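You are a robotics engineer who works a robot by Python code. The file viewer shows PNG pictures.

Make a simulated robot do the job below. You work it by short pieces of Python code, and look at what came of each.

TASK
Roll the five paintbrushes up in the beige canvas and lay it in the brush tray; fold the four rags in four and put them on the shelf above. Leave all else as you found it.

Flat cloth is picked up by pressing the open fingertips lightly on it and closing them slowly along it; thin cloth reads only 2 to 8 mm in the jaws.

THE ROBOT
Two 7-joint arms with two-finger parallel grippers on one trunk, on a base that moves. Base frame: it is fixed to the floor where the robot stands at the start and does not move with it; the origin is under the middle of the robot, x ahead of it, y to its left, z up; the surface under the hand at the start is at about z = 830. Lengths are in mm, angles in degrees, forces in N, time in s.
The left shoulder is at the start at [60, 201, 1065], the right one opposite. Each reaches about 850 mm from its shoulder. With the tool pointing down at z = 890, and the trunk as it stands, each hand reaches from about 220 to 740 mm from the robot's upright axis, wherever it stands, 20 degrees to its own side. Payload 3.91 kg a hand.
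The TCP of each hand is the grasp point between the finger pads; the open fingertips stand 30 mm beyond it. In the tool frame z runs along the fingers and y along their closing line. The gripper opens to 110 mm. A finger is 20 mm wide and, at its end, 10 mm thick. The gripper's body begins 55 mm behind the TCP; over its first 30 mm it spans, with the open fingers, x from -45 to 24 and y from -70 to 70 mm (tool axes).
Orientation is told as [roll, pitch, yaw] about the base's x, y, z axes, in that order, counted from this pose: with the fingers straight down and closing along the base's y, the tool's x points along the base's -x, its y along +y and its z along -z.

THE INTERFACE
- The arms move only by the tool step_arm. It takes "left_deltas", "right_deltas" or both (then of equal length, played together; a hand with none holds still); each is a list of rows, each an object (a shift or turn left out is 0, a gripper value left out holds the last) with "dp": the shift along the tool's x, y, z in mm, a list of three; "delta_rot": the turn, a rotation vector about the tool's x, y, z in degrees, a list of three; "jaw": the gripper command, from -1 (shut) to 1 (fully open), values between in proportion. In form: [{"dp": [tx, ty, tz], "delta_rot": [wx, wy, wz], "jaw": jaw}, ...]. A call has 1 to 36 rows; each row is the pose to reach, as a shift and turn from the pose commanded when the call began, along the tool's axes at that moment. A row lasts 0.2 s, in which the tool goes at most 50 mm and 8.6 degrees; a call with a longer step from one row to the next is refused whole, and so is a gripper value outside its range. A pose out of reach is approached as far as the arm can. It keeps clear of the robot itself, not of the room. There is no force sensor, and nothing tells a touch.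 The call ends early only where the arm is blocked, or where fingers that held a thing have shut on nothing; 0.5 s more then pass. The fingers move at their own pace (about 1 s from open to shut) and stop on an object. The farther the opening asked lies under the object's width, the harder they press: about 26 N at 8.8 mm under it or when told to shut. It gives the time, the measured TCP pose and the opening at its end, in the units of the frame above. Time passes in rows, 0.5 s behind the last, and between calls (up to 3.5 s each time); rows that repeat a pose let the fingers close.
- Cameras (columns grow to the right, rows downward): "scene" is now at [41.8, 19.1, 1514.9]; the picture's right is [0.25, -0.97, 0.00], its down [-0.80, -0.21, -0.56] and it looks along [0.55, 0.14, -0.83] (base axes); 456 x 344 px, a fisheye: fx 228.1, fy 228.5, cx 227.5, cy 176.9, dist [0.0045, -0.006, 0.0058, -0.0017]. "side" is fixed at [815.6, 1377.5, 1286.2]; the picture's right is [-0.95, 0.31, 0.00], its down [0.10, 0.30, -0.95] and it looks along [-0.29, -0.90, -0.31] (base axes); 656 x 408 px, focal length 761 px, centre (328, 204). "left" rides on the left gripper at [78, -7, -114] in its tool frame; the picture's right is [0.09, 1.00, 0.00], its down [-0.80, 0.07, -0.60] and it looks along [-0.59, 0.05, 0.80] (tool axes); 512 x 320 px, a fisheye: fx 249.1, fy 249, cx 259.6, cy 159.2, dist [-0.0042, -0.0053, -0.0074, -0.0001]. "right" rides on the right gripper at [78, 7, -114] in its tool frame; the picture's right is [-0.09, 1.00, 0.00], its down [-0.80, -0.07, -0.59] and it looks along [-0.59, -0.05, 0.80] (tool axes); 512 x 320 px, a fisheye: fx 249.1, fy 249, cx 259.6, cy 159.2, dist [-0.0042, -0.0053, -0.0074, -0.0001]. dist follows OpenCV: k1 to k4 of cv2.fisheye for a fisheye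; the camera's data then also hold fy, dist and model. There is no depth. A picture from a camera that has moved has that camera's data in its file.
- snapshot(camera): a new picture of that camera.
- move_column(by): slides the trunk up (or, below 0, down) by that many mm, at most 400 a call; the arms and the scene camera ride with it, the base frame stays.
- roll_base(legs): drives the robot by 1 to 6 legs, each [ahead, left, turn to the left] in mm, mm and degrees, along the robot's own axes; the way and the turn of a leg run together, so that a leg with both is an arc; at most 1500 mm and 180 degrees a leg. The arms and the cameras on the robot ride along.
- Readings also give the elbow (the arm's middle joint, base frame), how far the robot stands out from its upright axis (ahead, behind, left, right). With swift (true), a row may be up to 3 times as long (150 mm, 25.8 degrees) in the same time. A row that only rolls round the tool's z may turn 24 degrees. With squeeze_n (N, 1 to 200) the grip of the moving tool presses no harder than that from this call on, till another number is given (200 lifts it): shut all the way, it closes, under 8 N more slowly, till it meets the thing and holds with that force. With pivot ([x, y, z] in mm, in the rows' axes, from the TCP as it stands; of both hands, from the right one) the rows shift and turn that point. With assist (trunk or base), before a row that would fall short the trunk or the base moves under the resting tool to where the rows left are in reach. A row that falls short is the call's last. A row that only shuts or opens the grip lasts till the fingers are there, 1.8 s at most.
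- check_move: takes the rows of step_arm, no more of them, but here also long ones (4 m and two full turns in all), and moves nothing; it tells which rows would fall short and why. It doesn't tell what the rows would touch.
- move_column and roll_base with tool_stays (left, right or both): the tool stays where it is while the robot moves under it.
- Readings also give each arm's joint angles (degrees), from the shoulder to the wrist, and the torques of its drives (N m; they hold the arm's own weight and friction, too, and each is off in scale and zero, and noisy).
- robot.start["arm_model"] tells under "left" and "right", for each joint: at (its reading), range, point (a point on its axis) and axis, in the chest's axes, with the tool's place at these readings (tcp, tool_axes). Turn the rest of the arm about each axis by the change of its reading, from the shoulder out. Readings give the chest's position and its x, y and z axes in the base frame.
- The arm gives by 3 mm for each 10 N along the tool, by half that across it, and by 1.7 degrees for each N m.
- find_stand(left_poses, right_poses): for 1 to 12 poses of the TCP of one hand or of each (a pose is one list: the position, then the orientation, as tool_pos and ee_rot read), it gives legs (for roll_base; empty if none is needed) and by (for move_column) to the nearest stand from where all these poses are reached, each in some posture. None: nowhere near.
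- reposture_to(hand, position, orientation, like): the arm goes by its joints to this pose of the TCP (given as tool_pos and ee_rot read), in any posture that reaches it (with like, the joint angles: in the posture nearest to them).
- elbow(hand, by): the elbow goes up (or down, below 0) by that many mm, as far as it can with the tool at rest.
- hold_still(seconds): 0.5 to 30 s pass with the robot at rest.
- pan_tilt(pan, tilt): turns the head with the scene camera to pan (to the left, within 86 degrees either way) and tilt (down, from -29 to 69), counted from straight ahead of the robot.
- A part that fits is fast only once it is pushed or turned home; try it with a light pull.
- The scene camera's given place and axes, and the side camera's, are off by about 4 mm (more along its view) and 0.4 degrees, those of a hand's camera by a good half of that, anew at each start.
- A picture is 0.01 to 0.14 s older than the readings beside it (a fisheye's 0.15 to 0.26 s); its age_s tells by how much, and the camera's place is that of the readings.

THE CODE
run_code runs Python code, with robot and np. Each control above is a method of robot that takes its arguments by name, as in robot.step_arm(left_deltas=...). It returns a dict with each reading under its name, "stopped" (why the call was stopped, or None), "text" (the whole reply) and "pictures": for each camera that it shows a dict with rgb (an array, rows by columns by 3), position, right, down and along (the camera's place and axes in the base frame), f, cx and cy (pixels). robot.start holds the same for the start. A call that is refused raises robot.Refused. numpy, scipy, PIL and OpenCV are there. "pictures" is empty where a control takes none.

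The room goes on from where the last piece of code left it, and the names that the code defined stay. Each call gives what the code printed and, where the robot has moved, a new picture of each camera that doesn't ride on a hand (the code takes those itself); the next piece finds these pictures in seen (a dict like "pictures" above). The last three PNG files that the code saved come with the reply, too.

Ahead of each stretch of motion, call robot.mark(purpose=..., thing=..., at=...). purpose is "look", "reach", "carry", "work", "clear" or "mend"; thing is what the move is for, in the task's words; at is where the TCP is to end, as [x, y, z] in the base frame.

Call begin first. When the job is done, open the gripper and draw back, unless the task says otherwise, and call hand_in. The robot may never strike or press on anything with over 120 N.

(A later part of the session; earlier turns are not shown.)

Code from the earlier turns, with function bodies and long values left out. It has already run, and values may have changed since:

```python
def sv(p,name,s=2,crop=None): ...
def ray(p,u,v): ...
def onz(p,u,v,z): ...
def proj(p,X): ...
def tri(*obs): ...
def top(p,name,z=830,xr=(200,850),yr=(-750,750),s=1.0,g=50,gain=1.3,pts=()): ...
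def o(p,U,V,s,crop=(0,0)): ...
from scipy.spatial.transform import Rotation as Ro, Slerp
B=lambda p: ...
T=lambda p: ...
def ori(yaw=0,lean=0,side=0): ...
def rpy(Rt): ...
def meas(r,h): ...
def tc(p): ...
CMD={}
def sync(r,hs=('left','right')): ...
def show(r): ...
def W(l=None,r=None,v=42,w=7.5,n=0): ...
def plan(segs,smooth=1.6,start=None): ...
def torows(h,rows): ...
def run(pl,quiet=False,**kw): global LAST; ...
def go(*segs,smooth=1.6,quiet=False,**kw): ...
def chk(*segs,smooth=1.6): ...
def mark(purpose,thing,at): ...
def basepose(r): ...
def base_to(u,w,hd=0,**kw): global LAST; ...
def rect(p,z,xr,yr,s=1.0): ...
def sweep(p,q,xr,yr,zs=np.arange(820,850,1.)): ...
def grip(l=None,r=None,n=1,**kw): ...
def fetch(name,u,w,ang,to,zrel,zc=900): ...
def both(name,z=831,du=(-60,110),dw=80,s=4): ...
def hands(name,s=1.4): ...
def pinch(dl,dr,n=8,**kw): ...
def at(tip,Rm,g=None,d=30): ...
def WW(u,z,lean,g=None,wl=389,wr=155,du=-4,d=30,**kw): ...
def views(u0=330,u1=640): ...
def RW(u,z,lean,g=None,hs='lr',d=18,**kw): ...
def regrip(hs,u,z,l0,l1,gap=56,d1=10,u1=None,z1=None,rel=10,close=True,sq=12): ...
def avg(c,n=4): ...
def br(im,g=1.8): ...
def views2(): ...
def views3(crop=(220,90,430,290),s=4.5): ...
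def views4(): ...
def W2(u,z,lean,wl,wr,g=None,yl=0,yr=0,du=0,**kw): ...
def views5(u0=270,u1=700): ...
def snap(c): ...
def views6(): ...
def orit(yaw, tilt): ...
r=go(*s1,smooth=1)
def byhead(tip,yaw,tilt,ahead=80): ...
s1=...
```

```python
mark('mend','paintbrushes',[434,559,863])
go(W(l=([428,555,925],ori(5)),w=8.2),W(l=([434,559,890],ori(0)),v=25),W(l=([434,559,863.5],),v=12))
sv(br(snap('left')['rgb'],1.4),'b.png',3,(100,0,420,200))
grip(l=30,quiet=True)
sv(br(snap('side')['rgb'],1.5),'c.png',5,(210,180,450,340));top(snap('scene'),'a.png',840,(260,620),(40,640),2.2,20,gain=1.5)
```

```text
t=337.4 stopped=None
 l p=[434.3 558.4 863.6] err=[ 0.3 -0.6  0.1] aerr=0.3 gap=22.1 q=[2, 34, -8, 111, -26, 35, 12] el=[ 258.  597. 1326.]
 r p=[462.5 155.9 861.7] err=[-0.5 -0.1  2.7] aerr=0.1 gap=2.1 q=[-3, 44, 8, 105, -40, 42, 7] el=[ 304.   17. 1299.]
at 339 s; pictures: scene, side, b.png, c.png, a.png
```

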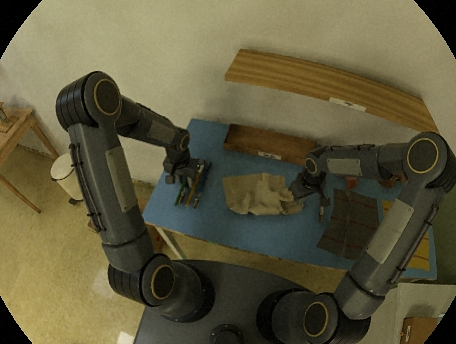

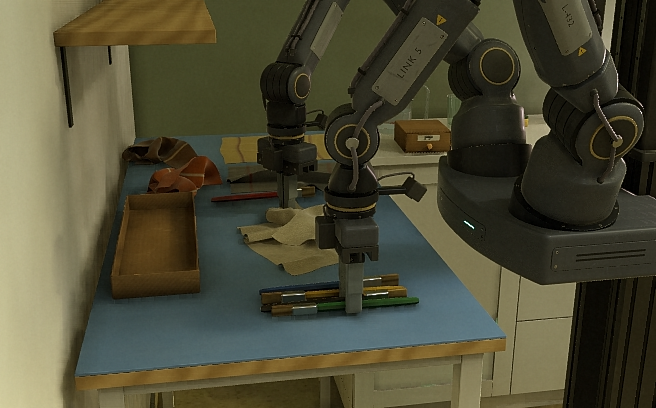

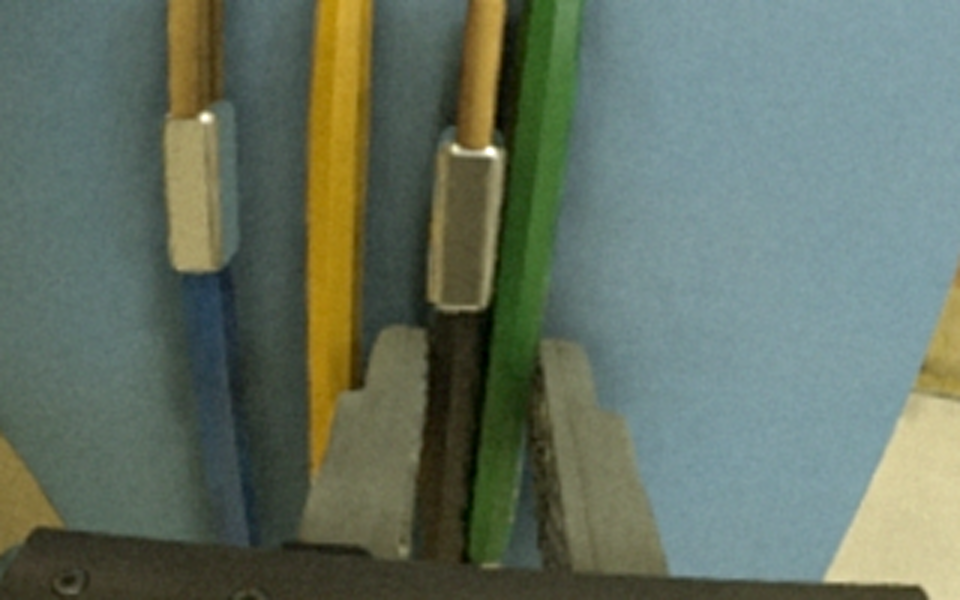

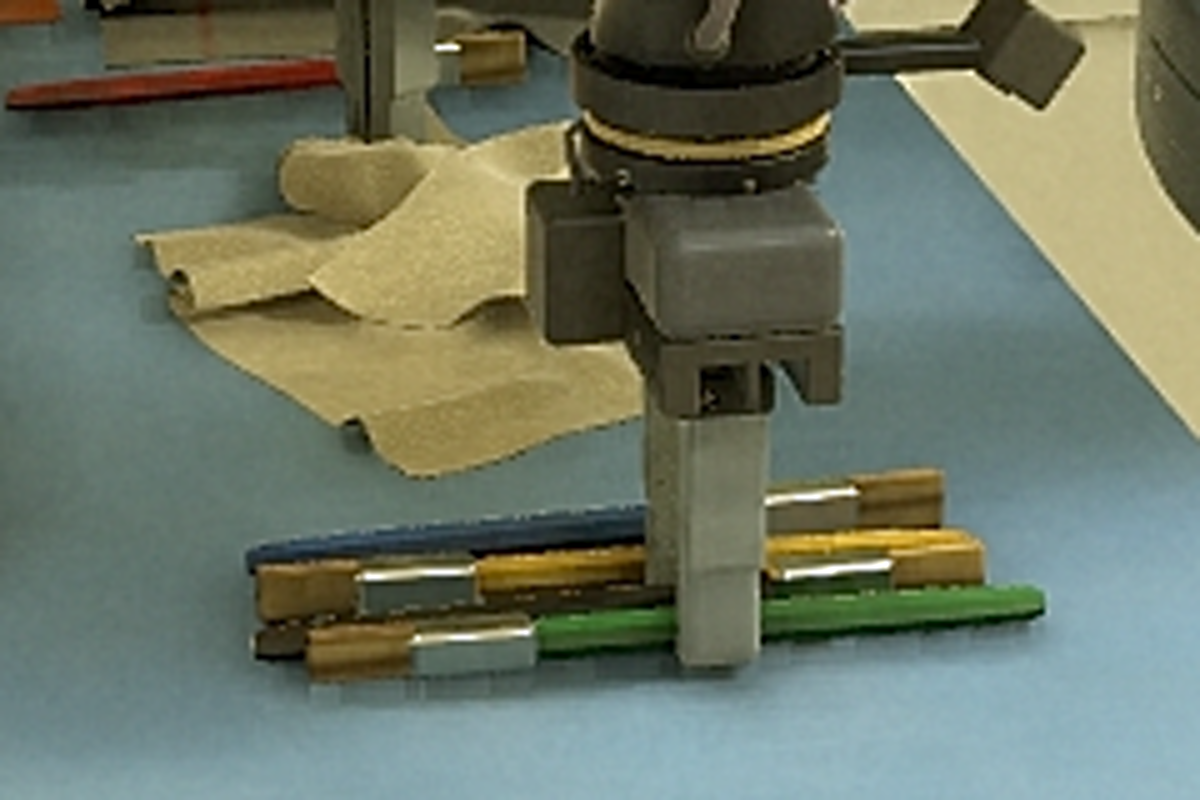

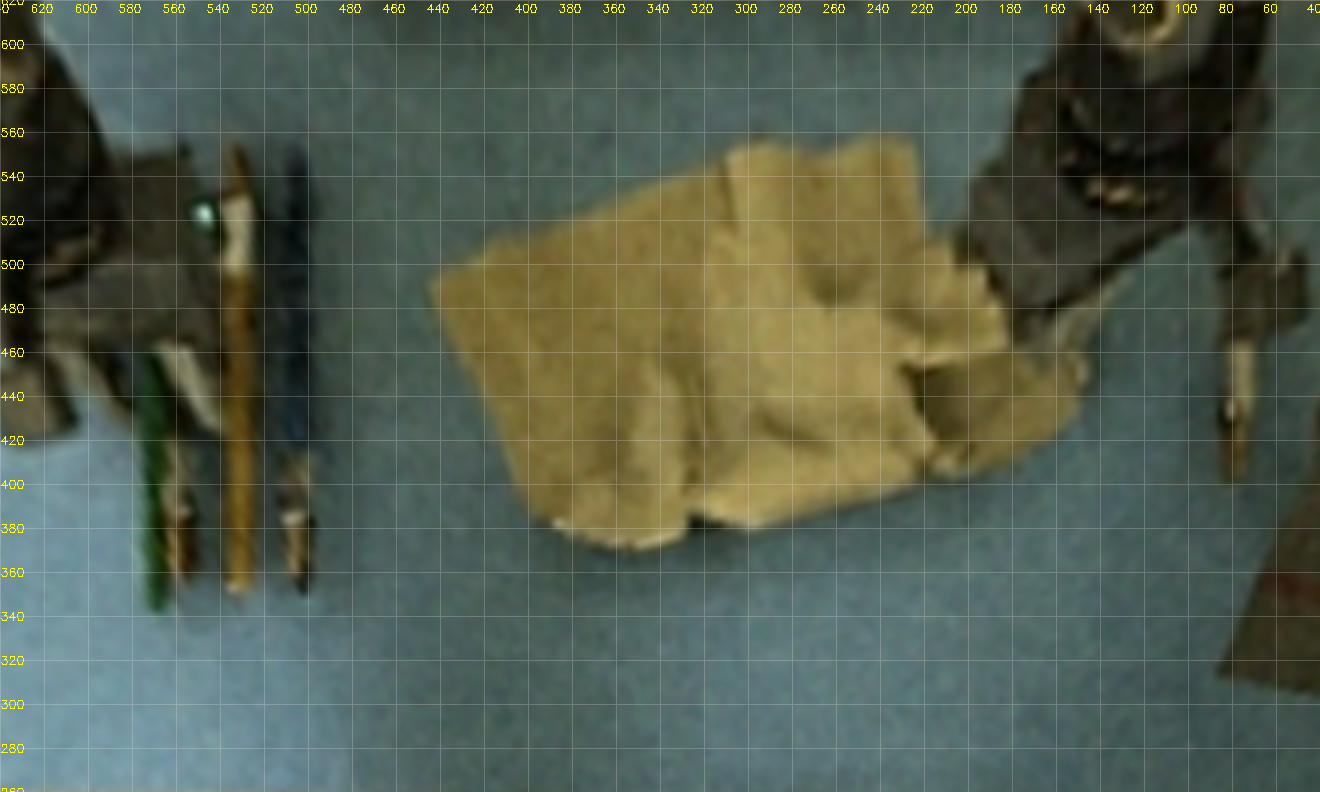

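```python
mark('mend','beige canvas',[537,248,900])
grip(r=36,quiet=True)
go(W(l=([434,559,905],),r=([463,156,915],),v=28),W(l=([484,440,905],ori(24),42),r=([536,246,915],ori(0),40),w=8),W(r=([536,246,898],),v=20))
both('a.png',832,(-70,60),90,4);sv(br(np.hstack([snap('left')['rgb'],snap('right')['rgb']]),1.6),'b.png',1.5)
```

```text
t=342.9 stopped=None
 l p=[483.7 438.8 904.9] err=[-0.3 -1.2 -0.1] aerr=0.4 gap=41.1 q=[-17, 40, -11, 100, -19, 45, 46] el=[ 276.  522. 1331.]
 r p=[535.  245.3 899.9] err=[-1.  -0.7  1.9] aerr=0.1 gap=39.0 q=[-16, 52, 4, 83, -28, 55, 37] el=[ 328.   91. 1285.]
at 343 s; pictures: scene, side, a.png, b.png
```

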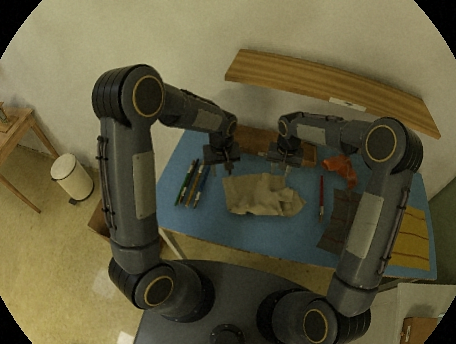

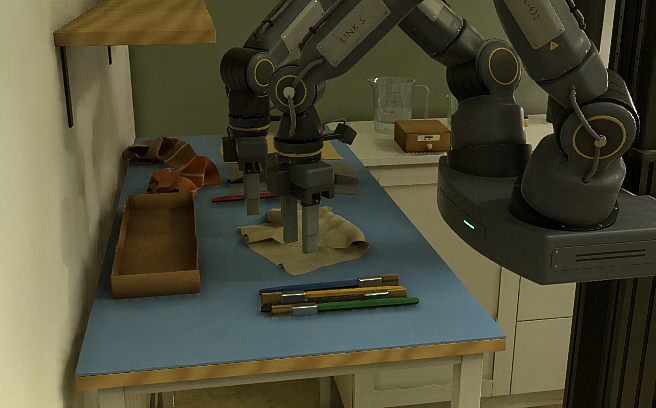

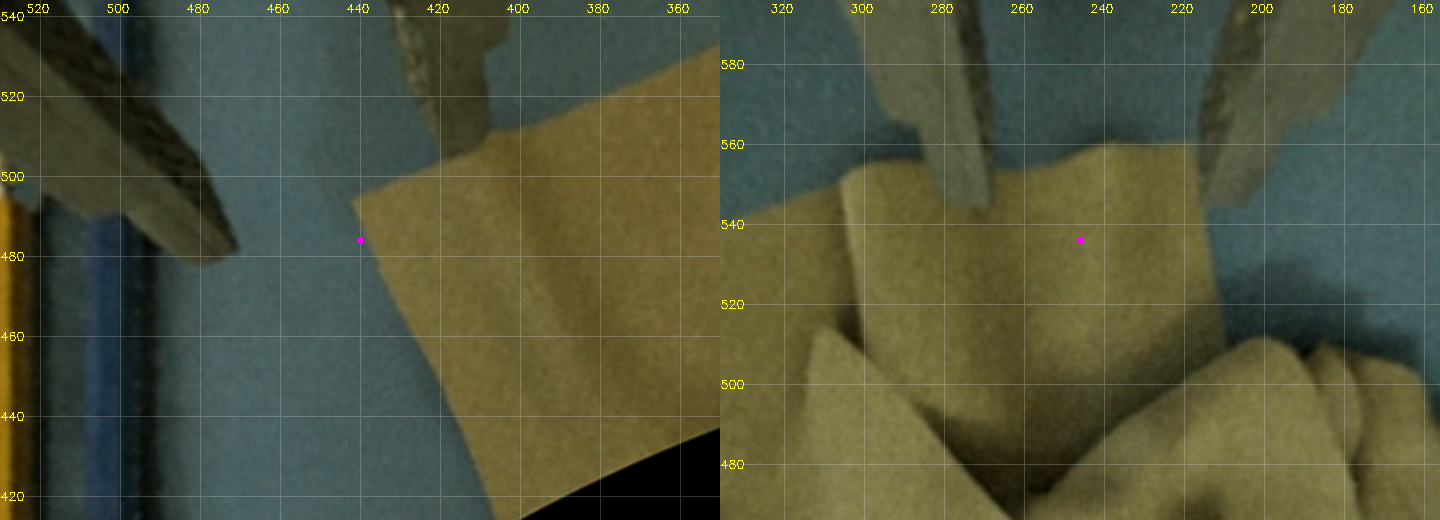

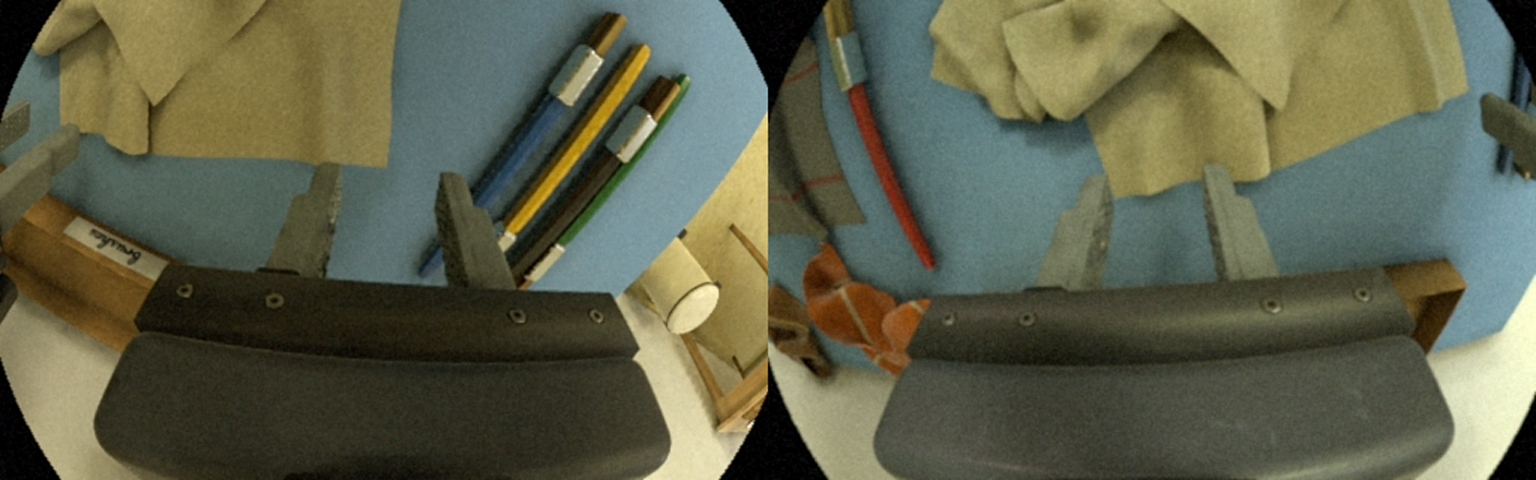

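```python
s1=[W(l=([492,412,872],ori(23),38),r=([545,243,872],ori(0),38),v=22),W(l=([492,412,859],),r=([545,243,859],),v=10)]
chk(*s1)
mark('mend','beige canvas',[492,412,859])
go(*s1,smooth=1.2,quiet=True)
r=pinch([-4,9,0],[0,-10,0])
assert r['left_finger_gap']>1 and r['right_finger_gap']>1
s2=[W2(490,880,0,400,195,yl=10,du=25,v=25),W2(400,1040,0,372,162,v=35),W2(330,1165,0,374,160,v=35)]
chk(*s2)
mark('mend','beige canvas',[330,374,1195])
go(*s2)
sv(br(snap('side')['rgb'],1.4),'c.png',3,(200,0,520,320));sv(br(np.hstack([snap('left')['rgb'],snap('right')['rgb']]),1.4),'b.png',1.5);sv(br(snap('scene')['rgb'],1.4),'a.png',4,(130,80,380,290))
```

```text
5 rows: every row is in reach
t=347.6 stopped=None
 l p=[488.2 419.2 861.2] err=[ 0.2 -1.8  2.2] aerr=0.2 gap=2.1 q=[-18, 47, -11, 99, -19, 39, 48] el=[ 304.  502. 1308.]
 r p=[544.  232.2 861.4] err=[-1.  -0.8  2.4] aerr=0.2 gap=2.1 q=[-14, 56, 3, 82, -28, 51, 36] el=[ 346.   89. 1264.]
15 rows: every row is in reach
t=351.2 stopped=None
 l p=[ 329.4  373.3 1194.8] err=[-0.6 -0.7 -0.2] aerr=0.3 gap=2.1 q=[-38, 6, 4, 95, -15, 92, 43] el=[  98.  585. 1389.]
 r p=[ 328.3  158.3 1197.1] err=[-1.7 -1.7  2.1] aerr=0.2 gap=2.1 q=[-21, 0, 14, 98, -16, 93, 36] el=[  76.  -26. 1383.]
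at 354 s; pictures: scene, side, c.png, b.png, a.png
```

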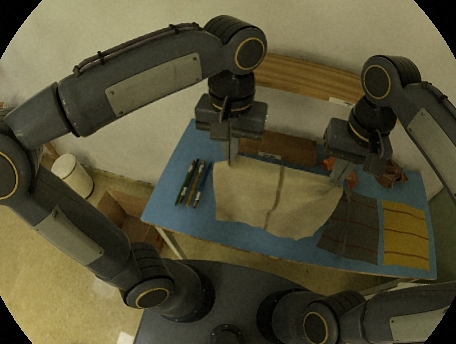

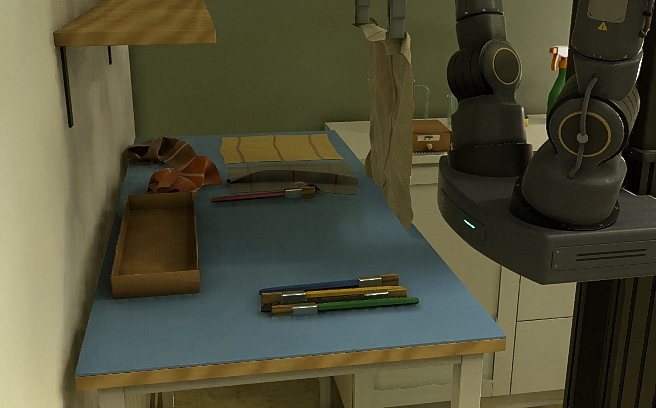

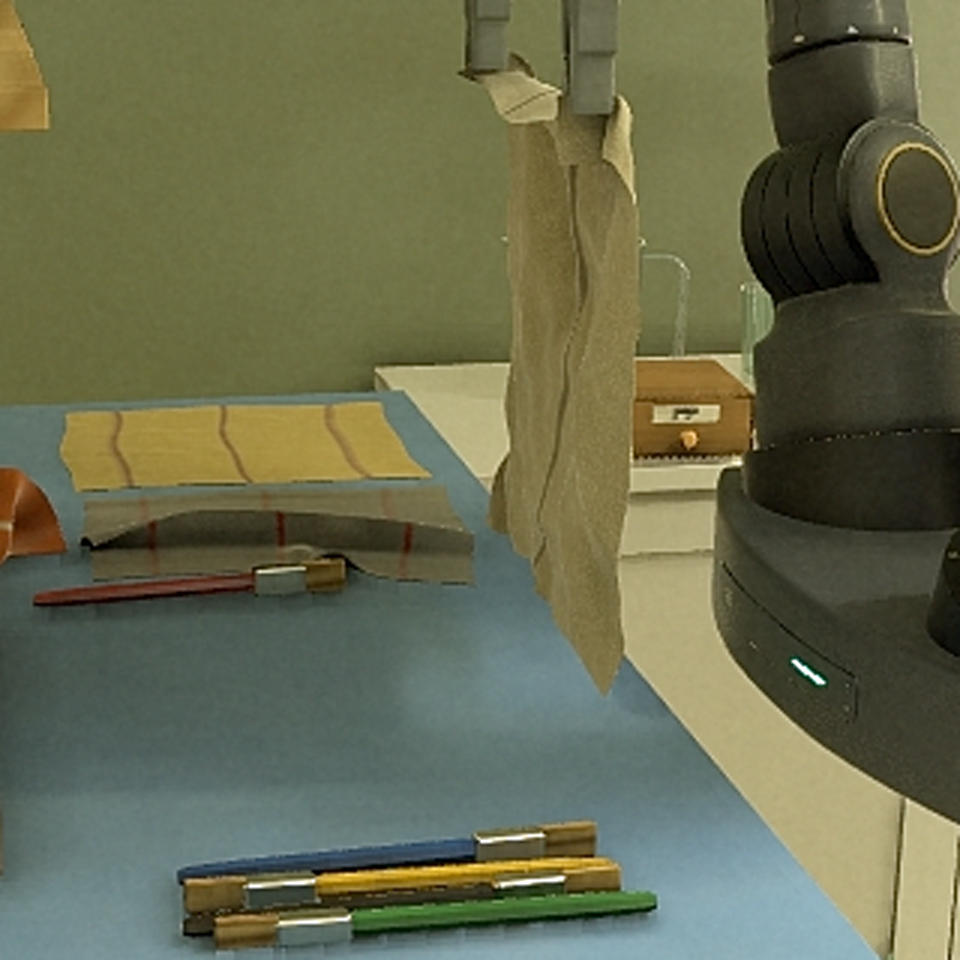

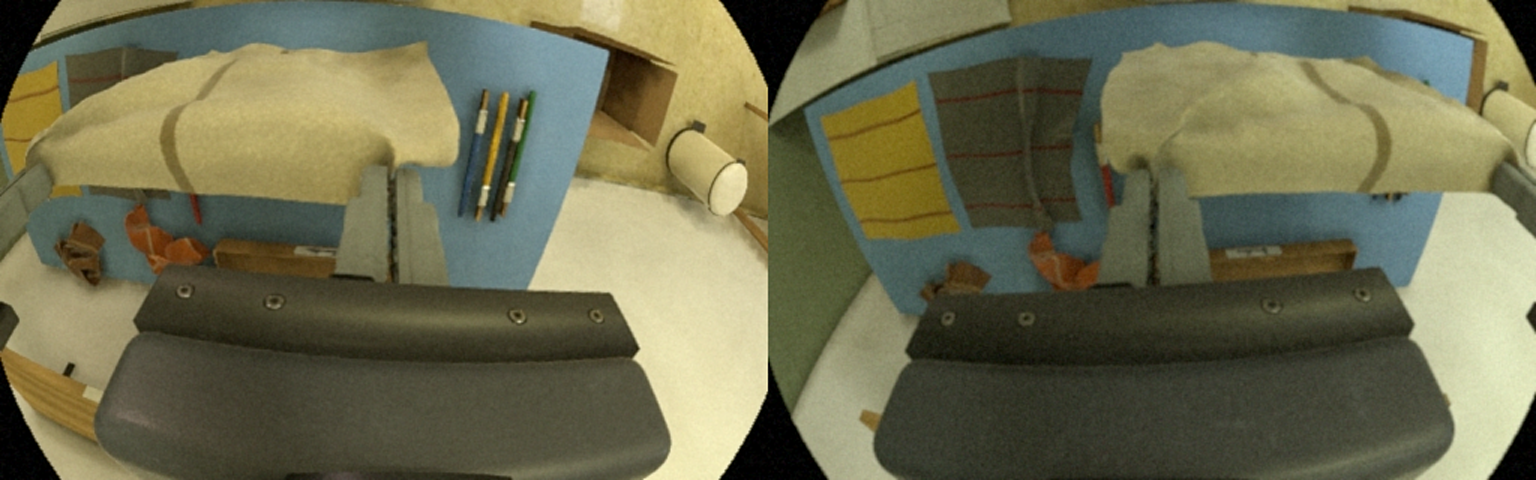

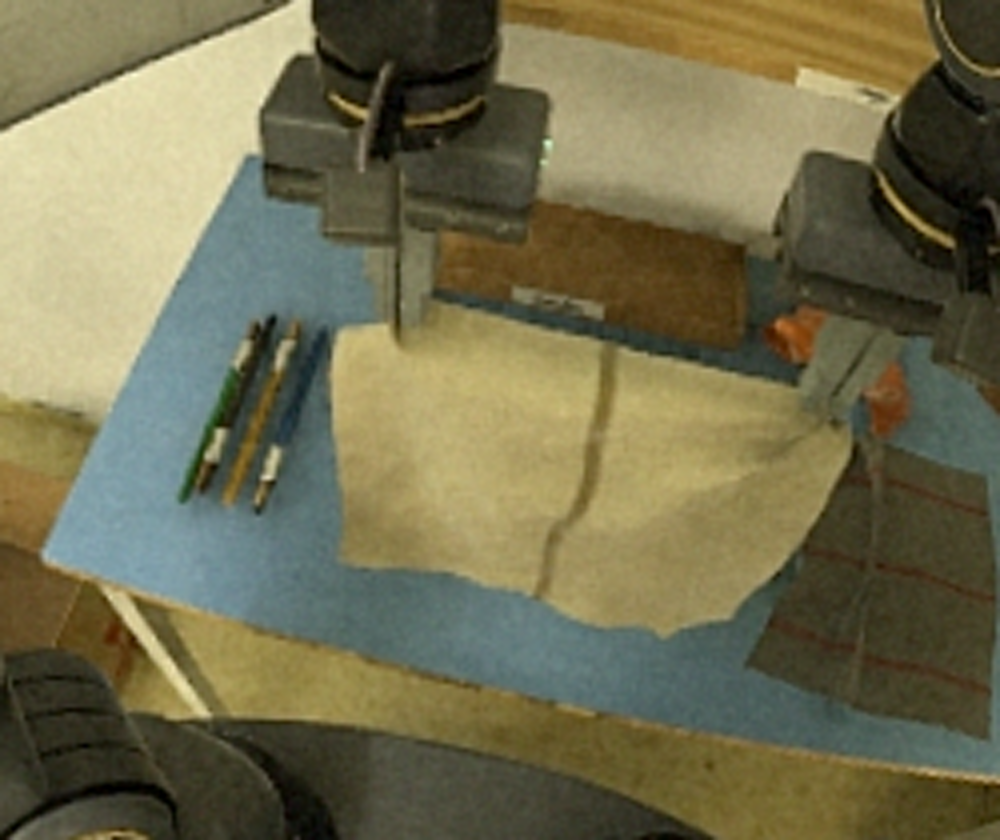

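```python
s1=[W2(268,1140,0,376,161,v=25),W2(262,1085,0,376,161,v=25),W2(330,1010,0,376,161,v=30),W2(430,925,0,376,161,v=30),W2(530,862,0,376,161,v=28),W2(594,838,0,376,161,v=20)]
chk(*s1)
mark('mend','beige canvas',[594,376,868])
go(*s1,smooth=2)
sv(br(snap('side')['rgb'],1.5),'c.png',4.5,(170,160,450,300));top(snap('scene'),'a.png',833,(240,660),(20,600),2,20,gain=1.5);hands('b.png')
```

```text
22 rows: every row is in reach
t=359.6 stopped=None
 l p=[593.2 374.8 868.7] err=[-0.8 -1.2  0.7] aerr=0.2 gap=2.1 q=[-14, 60, -3, 70, -21, 56, 25] el=[ 354.  485. 1248.]
 r p=[592.8 159.6 870.2] err=[-1.2 -1.4  2.2] aerr=0.3 gap=2.1 q=[-6, 57, 3, 73, -27, 56, 24] el=[ 352.   52. 1250.]
at 360 s; pictures: scene, side, c.png, a.png, b.png
```

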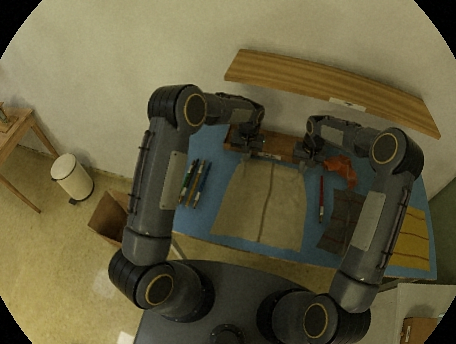

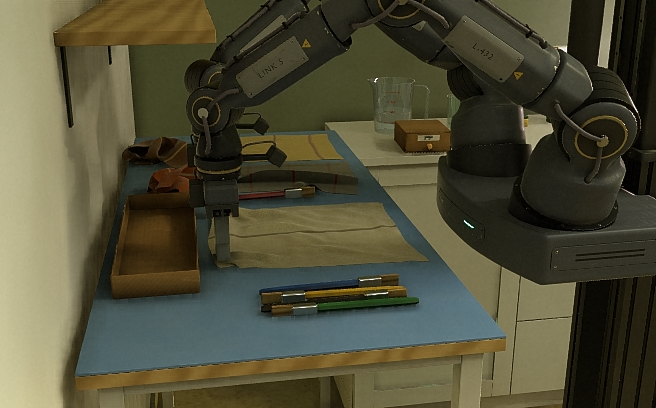

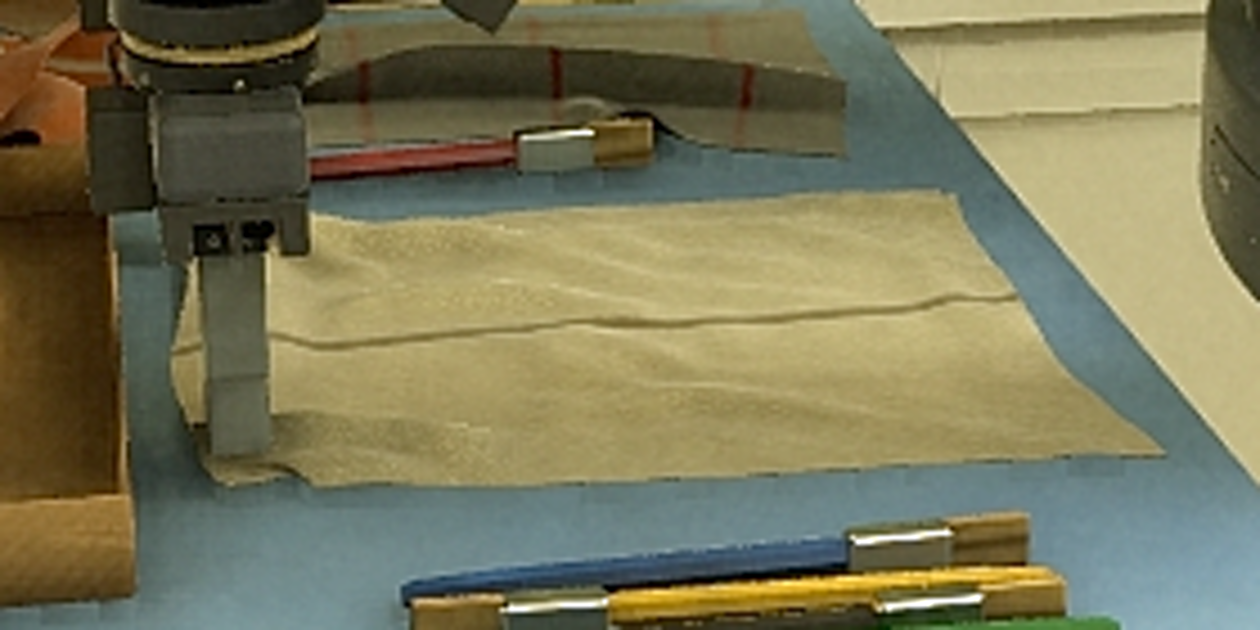

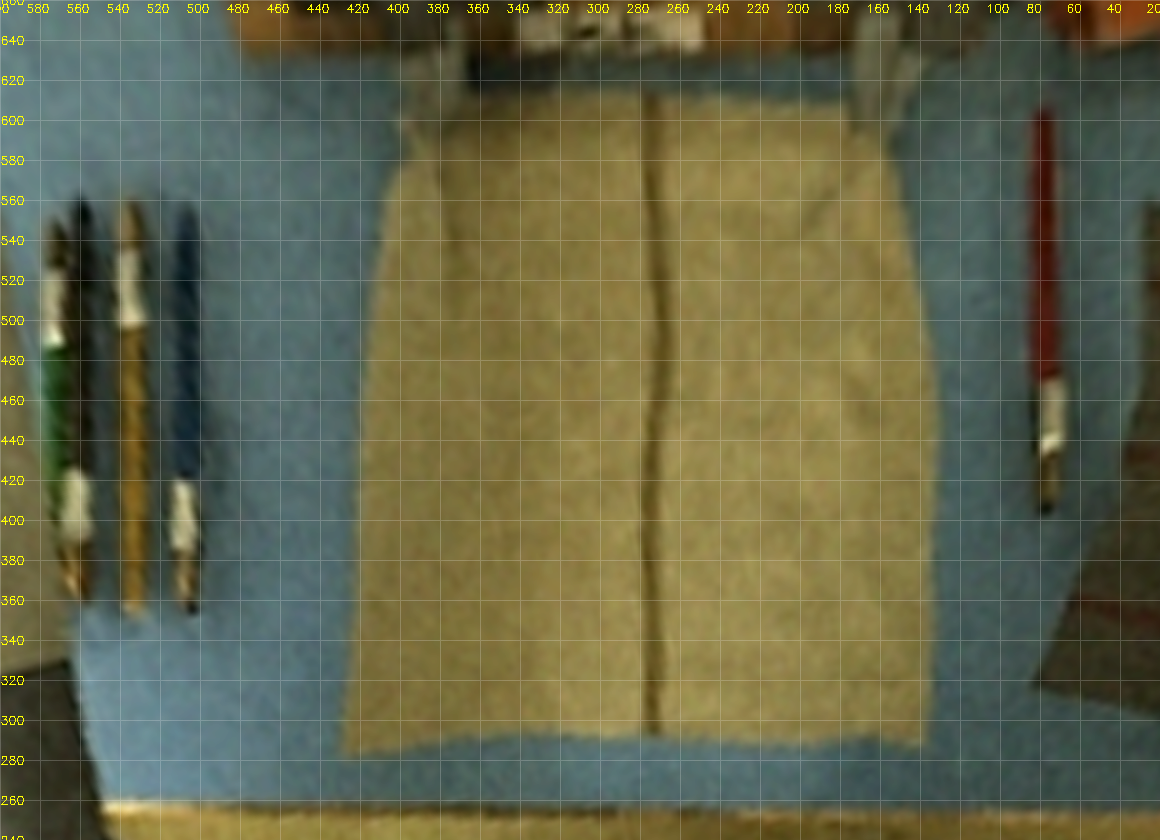

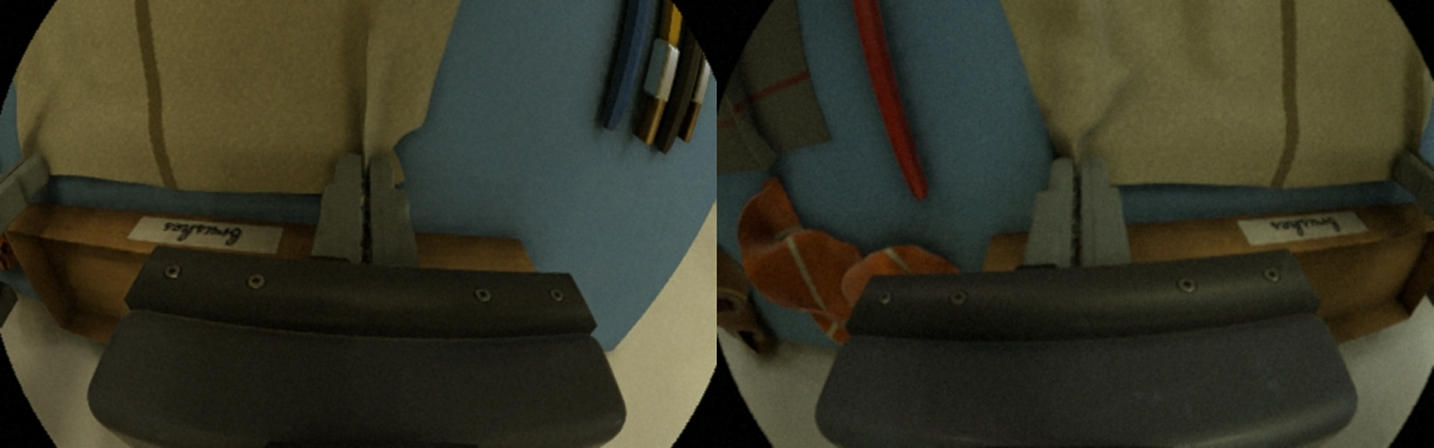

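```python
mark('clear','beige canvas',[594,394,860])
go(W(l=([594,376,860.5],),r=([594,161,860.5],),v=8),W(l=([594,394,860.5],None,38),r=([594,143,860.5],None,38),n=4),smooth=.8,quiet=True)
mark('reach','paintbrushes',[448,533,895])
go(W(l=([590,396,898],),r=([590,141,898],),v=28),W(l=([450,531,900],ori(0),104),r=([498,71,900],ori(0),34)),W(l=([448,533,890],),r=([498,71,890],),v=20))
both('a.png',837,(-110,110),60,3.5);top(snap('scene'),'c.png',833,(240,660),(20,600),2,20,gain=1.5)
```

```text
t=364.0 stopped=None
 l p=[447.7 531.8 890.4] err=[-0.3 -1.2  0.4] aerr=0.3 gap=103.5 q=[-1, 32, -6, 109, -26, 40, 16] el=[ 250.  589. 1334.]
 r p=[497.3  70.5 892.2] err=[-0.7 -0.5  2.2] aerr=0.2 gap=35.4 q=[3, 38, 2, 98, -30, 47, 20] el=[ 281.  -10. 1311.]
at 364 s; pictures: scene, side, a.png, c.png
```

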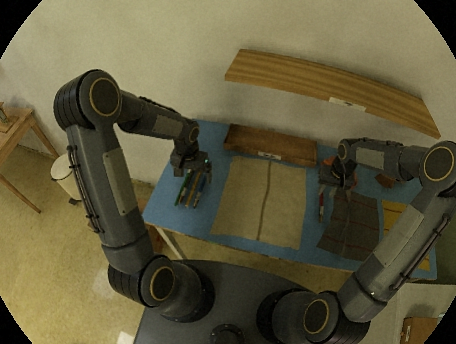

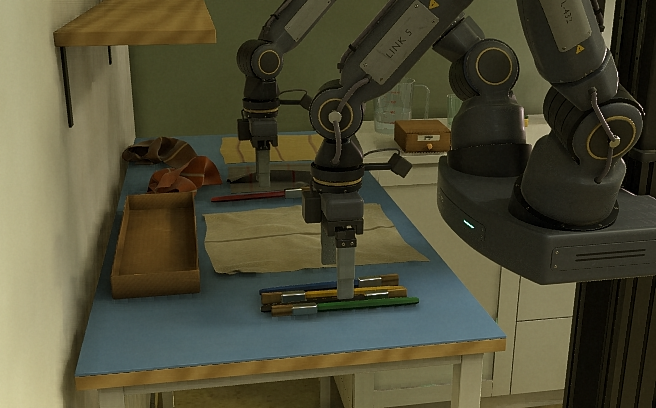

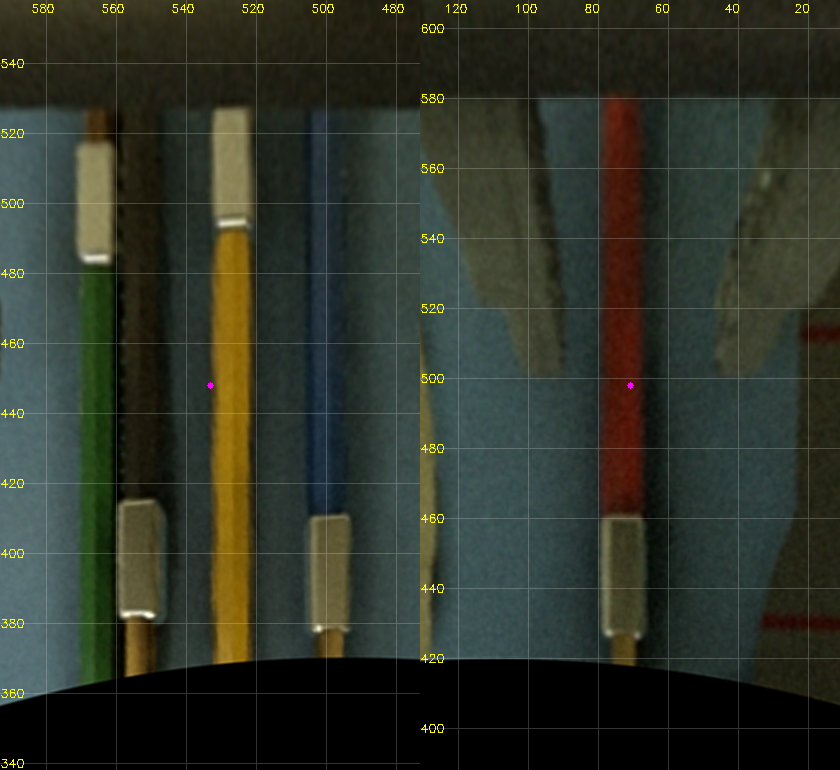

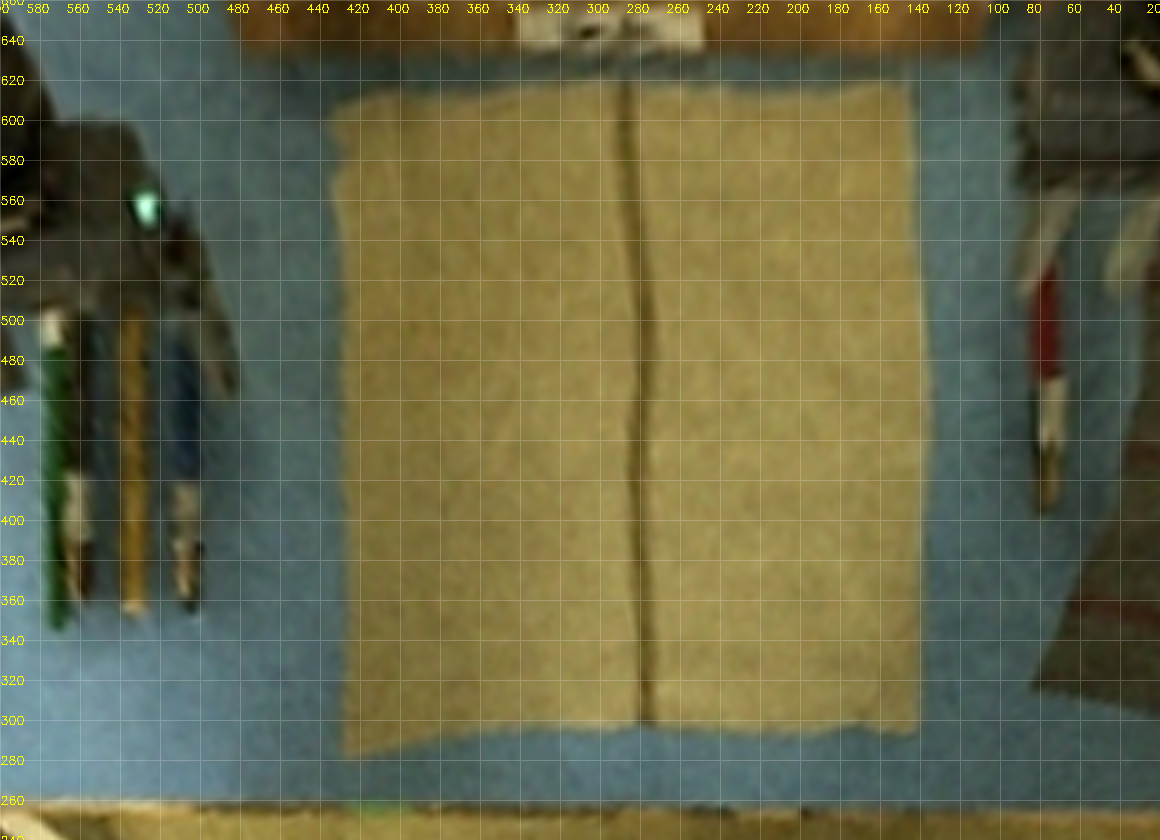

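```python
import inspect
print(CMD)
sv(snap('scene')['rgb'],'scene.png',2)
sv(snap('side')['rgb'],'side.png',2)
hands('hands.png')
```

```text
{'left': [array([448., 533., 890.]), array([[-1.,  0.,  0.],
       [ 0.,  1.,  0.],
       [ 0.,  0., -1.]]), 104.0], 'right': [array([498.,  71., 890.]), array([[-1.,  0.,  0.],
       [ 0.,  1.,  0.],
       [ 0.,  0., -1.]]), 34.0]}
at 364 s; pictures: scene.png, side.png, hands.png
```

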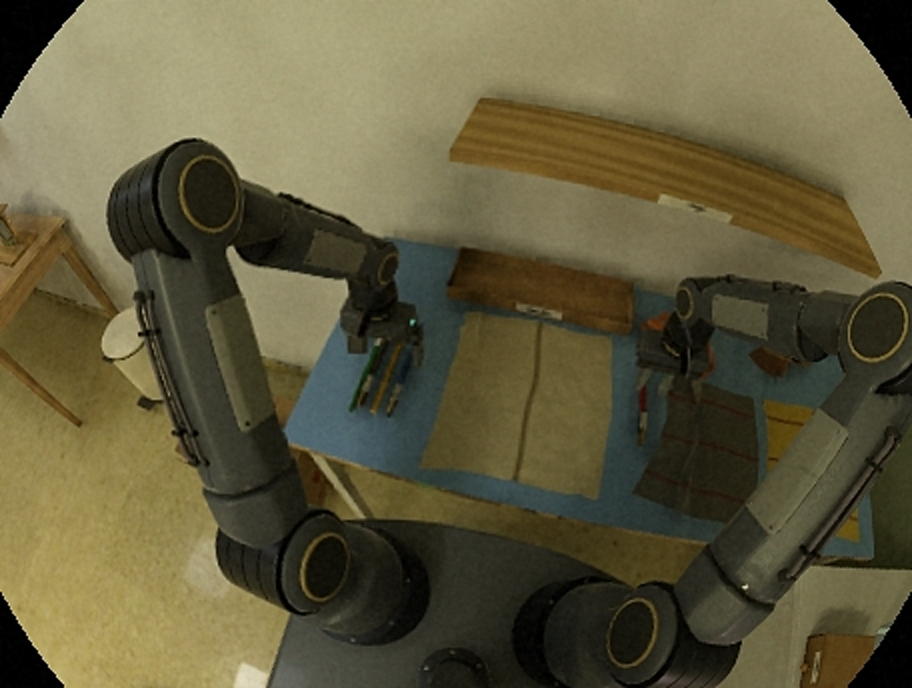

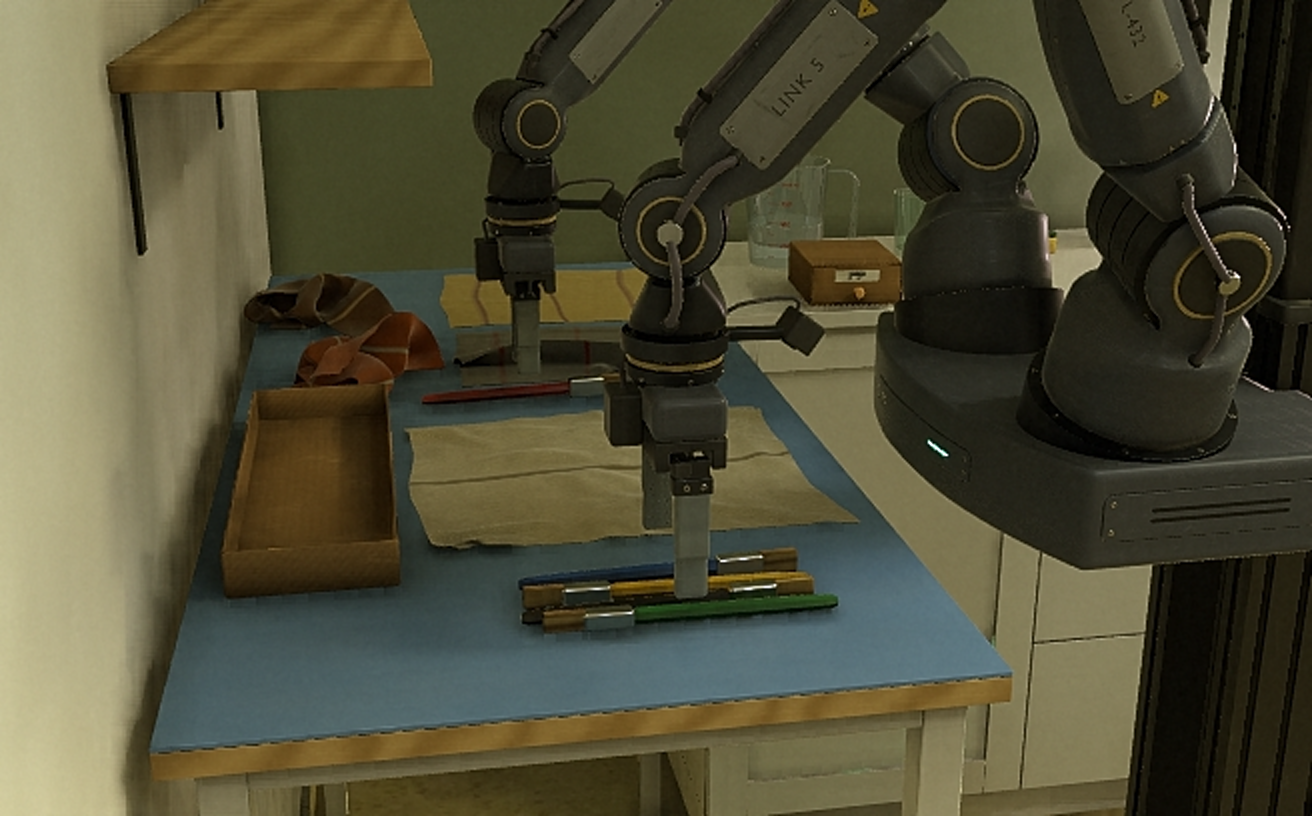

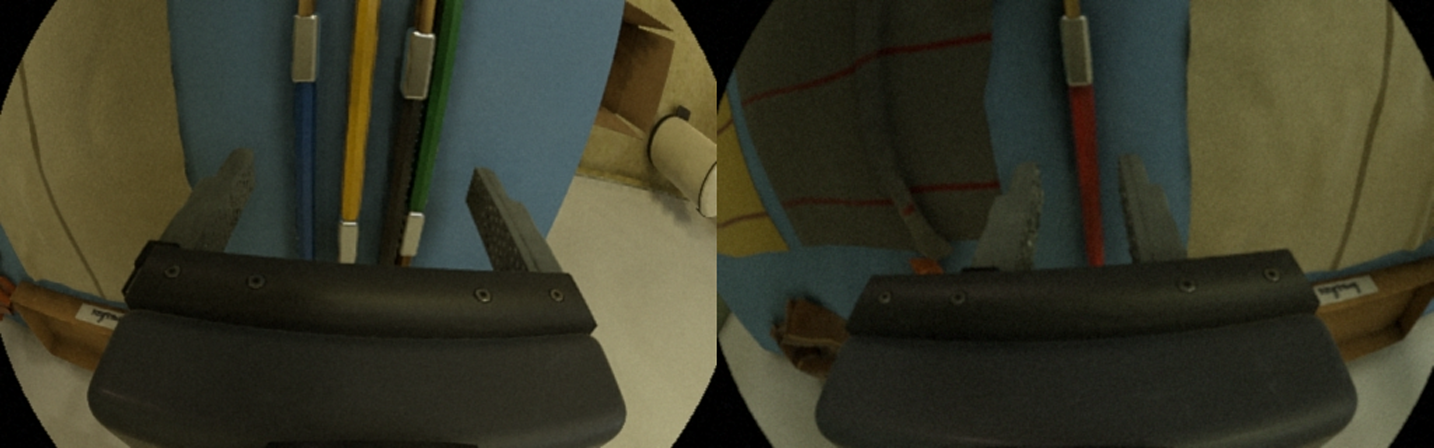

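```python
mark('reach','five paintbrushes',[448,533,862])
go(W(l=([448,533,861.7],ori(0),104),r=([498,73,861.7],ori(0),32),v=16),quiet=True)
r=run({'left':[(CMD['left'][0],ori(0),g) for g in (90,76,64,54,40,20,0)],'right':[(CMD['right'][0],ori(0),g) for g in (28,24,20,14,8,0,0)]},squeeze_n=12)
hands('hands.png')
```

```text
t=383.4 stopped=None
 l p=[447.5 532.  861.9] err=[-0.5 -1.   0.2] aerr=0.2 gap=46.0 q=[0, 36, -7, 109, -27, 36, 17] el=[ 271.  585. 1321.]
 r p=[497.2  73.  864.4] err=[-0.8  0.   2.7] aerr=0.2 gap=10.9 q=[3, 42, 1, 99, -31, 43, 22] el=[ 297.   -7. 1298.]
at 385 s; pictures: scene, side, hands.png
```

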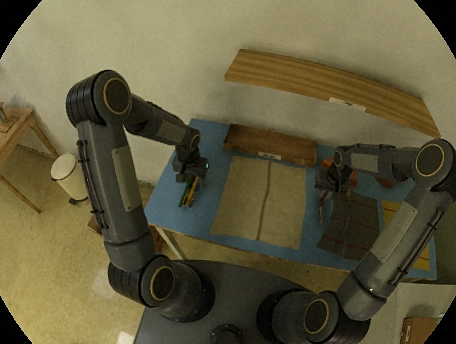

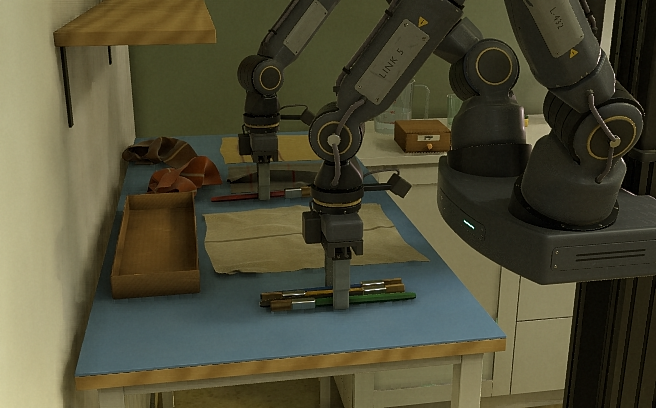

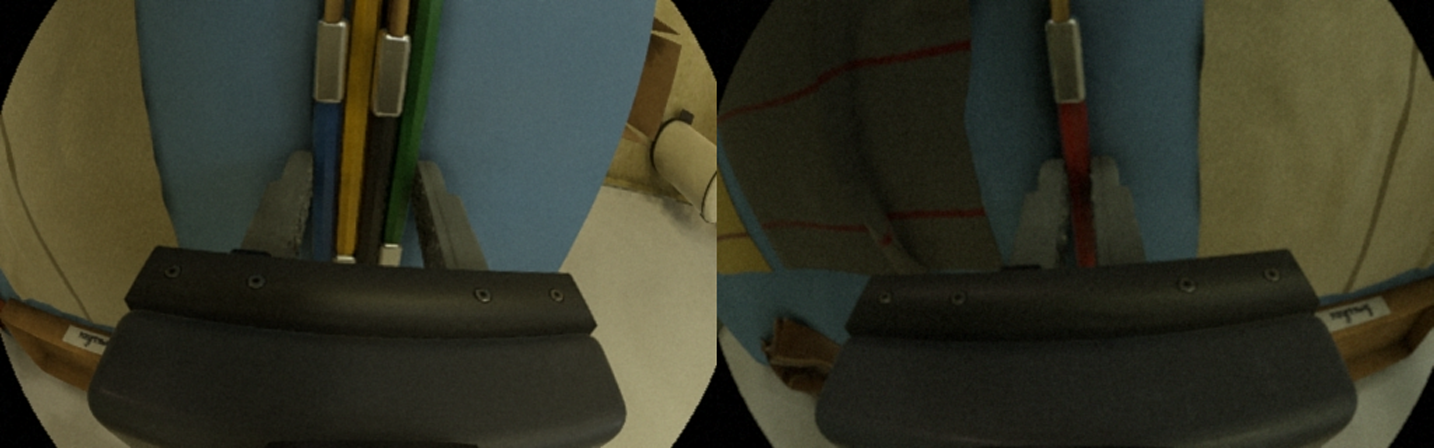

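```python
mark('carry','five paintbrushes',[484,277,864])
go(W(l=([448,530,888],ori(0),None),r=([496,72,890],ori(0),None),v=14),
   W(l=([484,290,890],ori(-90),None),r=([505,62,912],ori(90),None),v=30,w=7),
   W(l=([484,277,878],ori(-90),None),v=14),
   W(l=([484,277,863.5],ori(-90),None),v=8))
hands('hands.png')
top('scene' if False else snap('scene'),'top.png',831,(250,760),(40,520),2,50)
both('both.png',831,(-130,140),170,2)
```

```text
t=390.0 stopped=None
 l p=[483.9 275.9 863.6] err=[-0.1 -1.1  0.1] aerr=0.2 gap=46.0 q=[-16, 58, 16, 89, -41, 52, -34] el=[ 345.  481. 1261.]
 r p=[504.3  61.2 914.3] err=[-0.7 -0.8  2.3] aerr=0.2 gap=10.9 q=[17, 38, 22, 96, -42, 56, -63] el=[ 272.  -59. 1294.]
at 393 s; pictures: scene, side, hands.png, top.png, both.png
```

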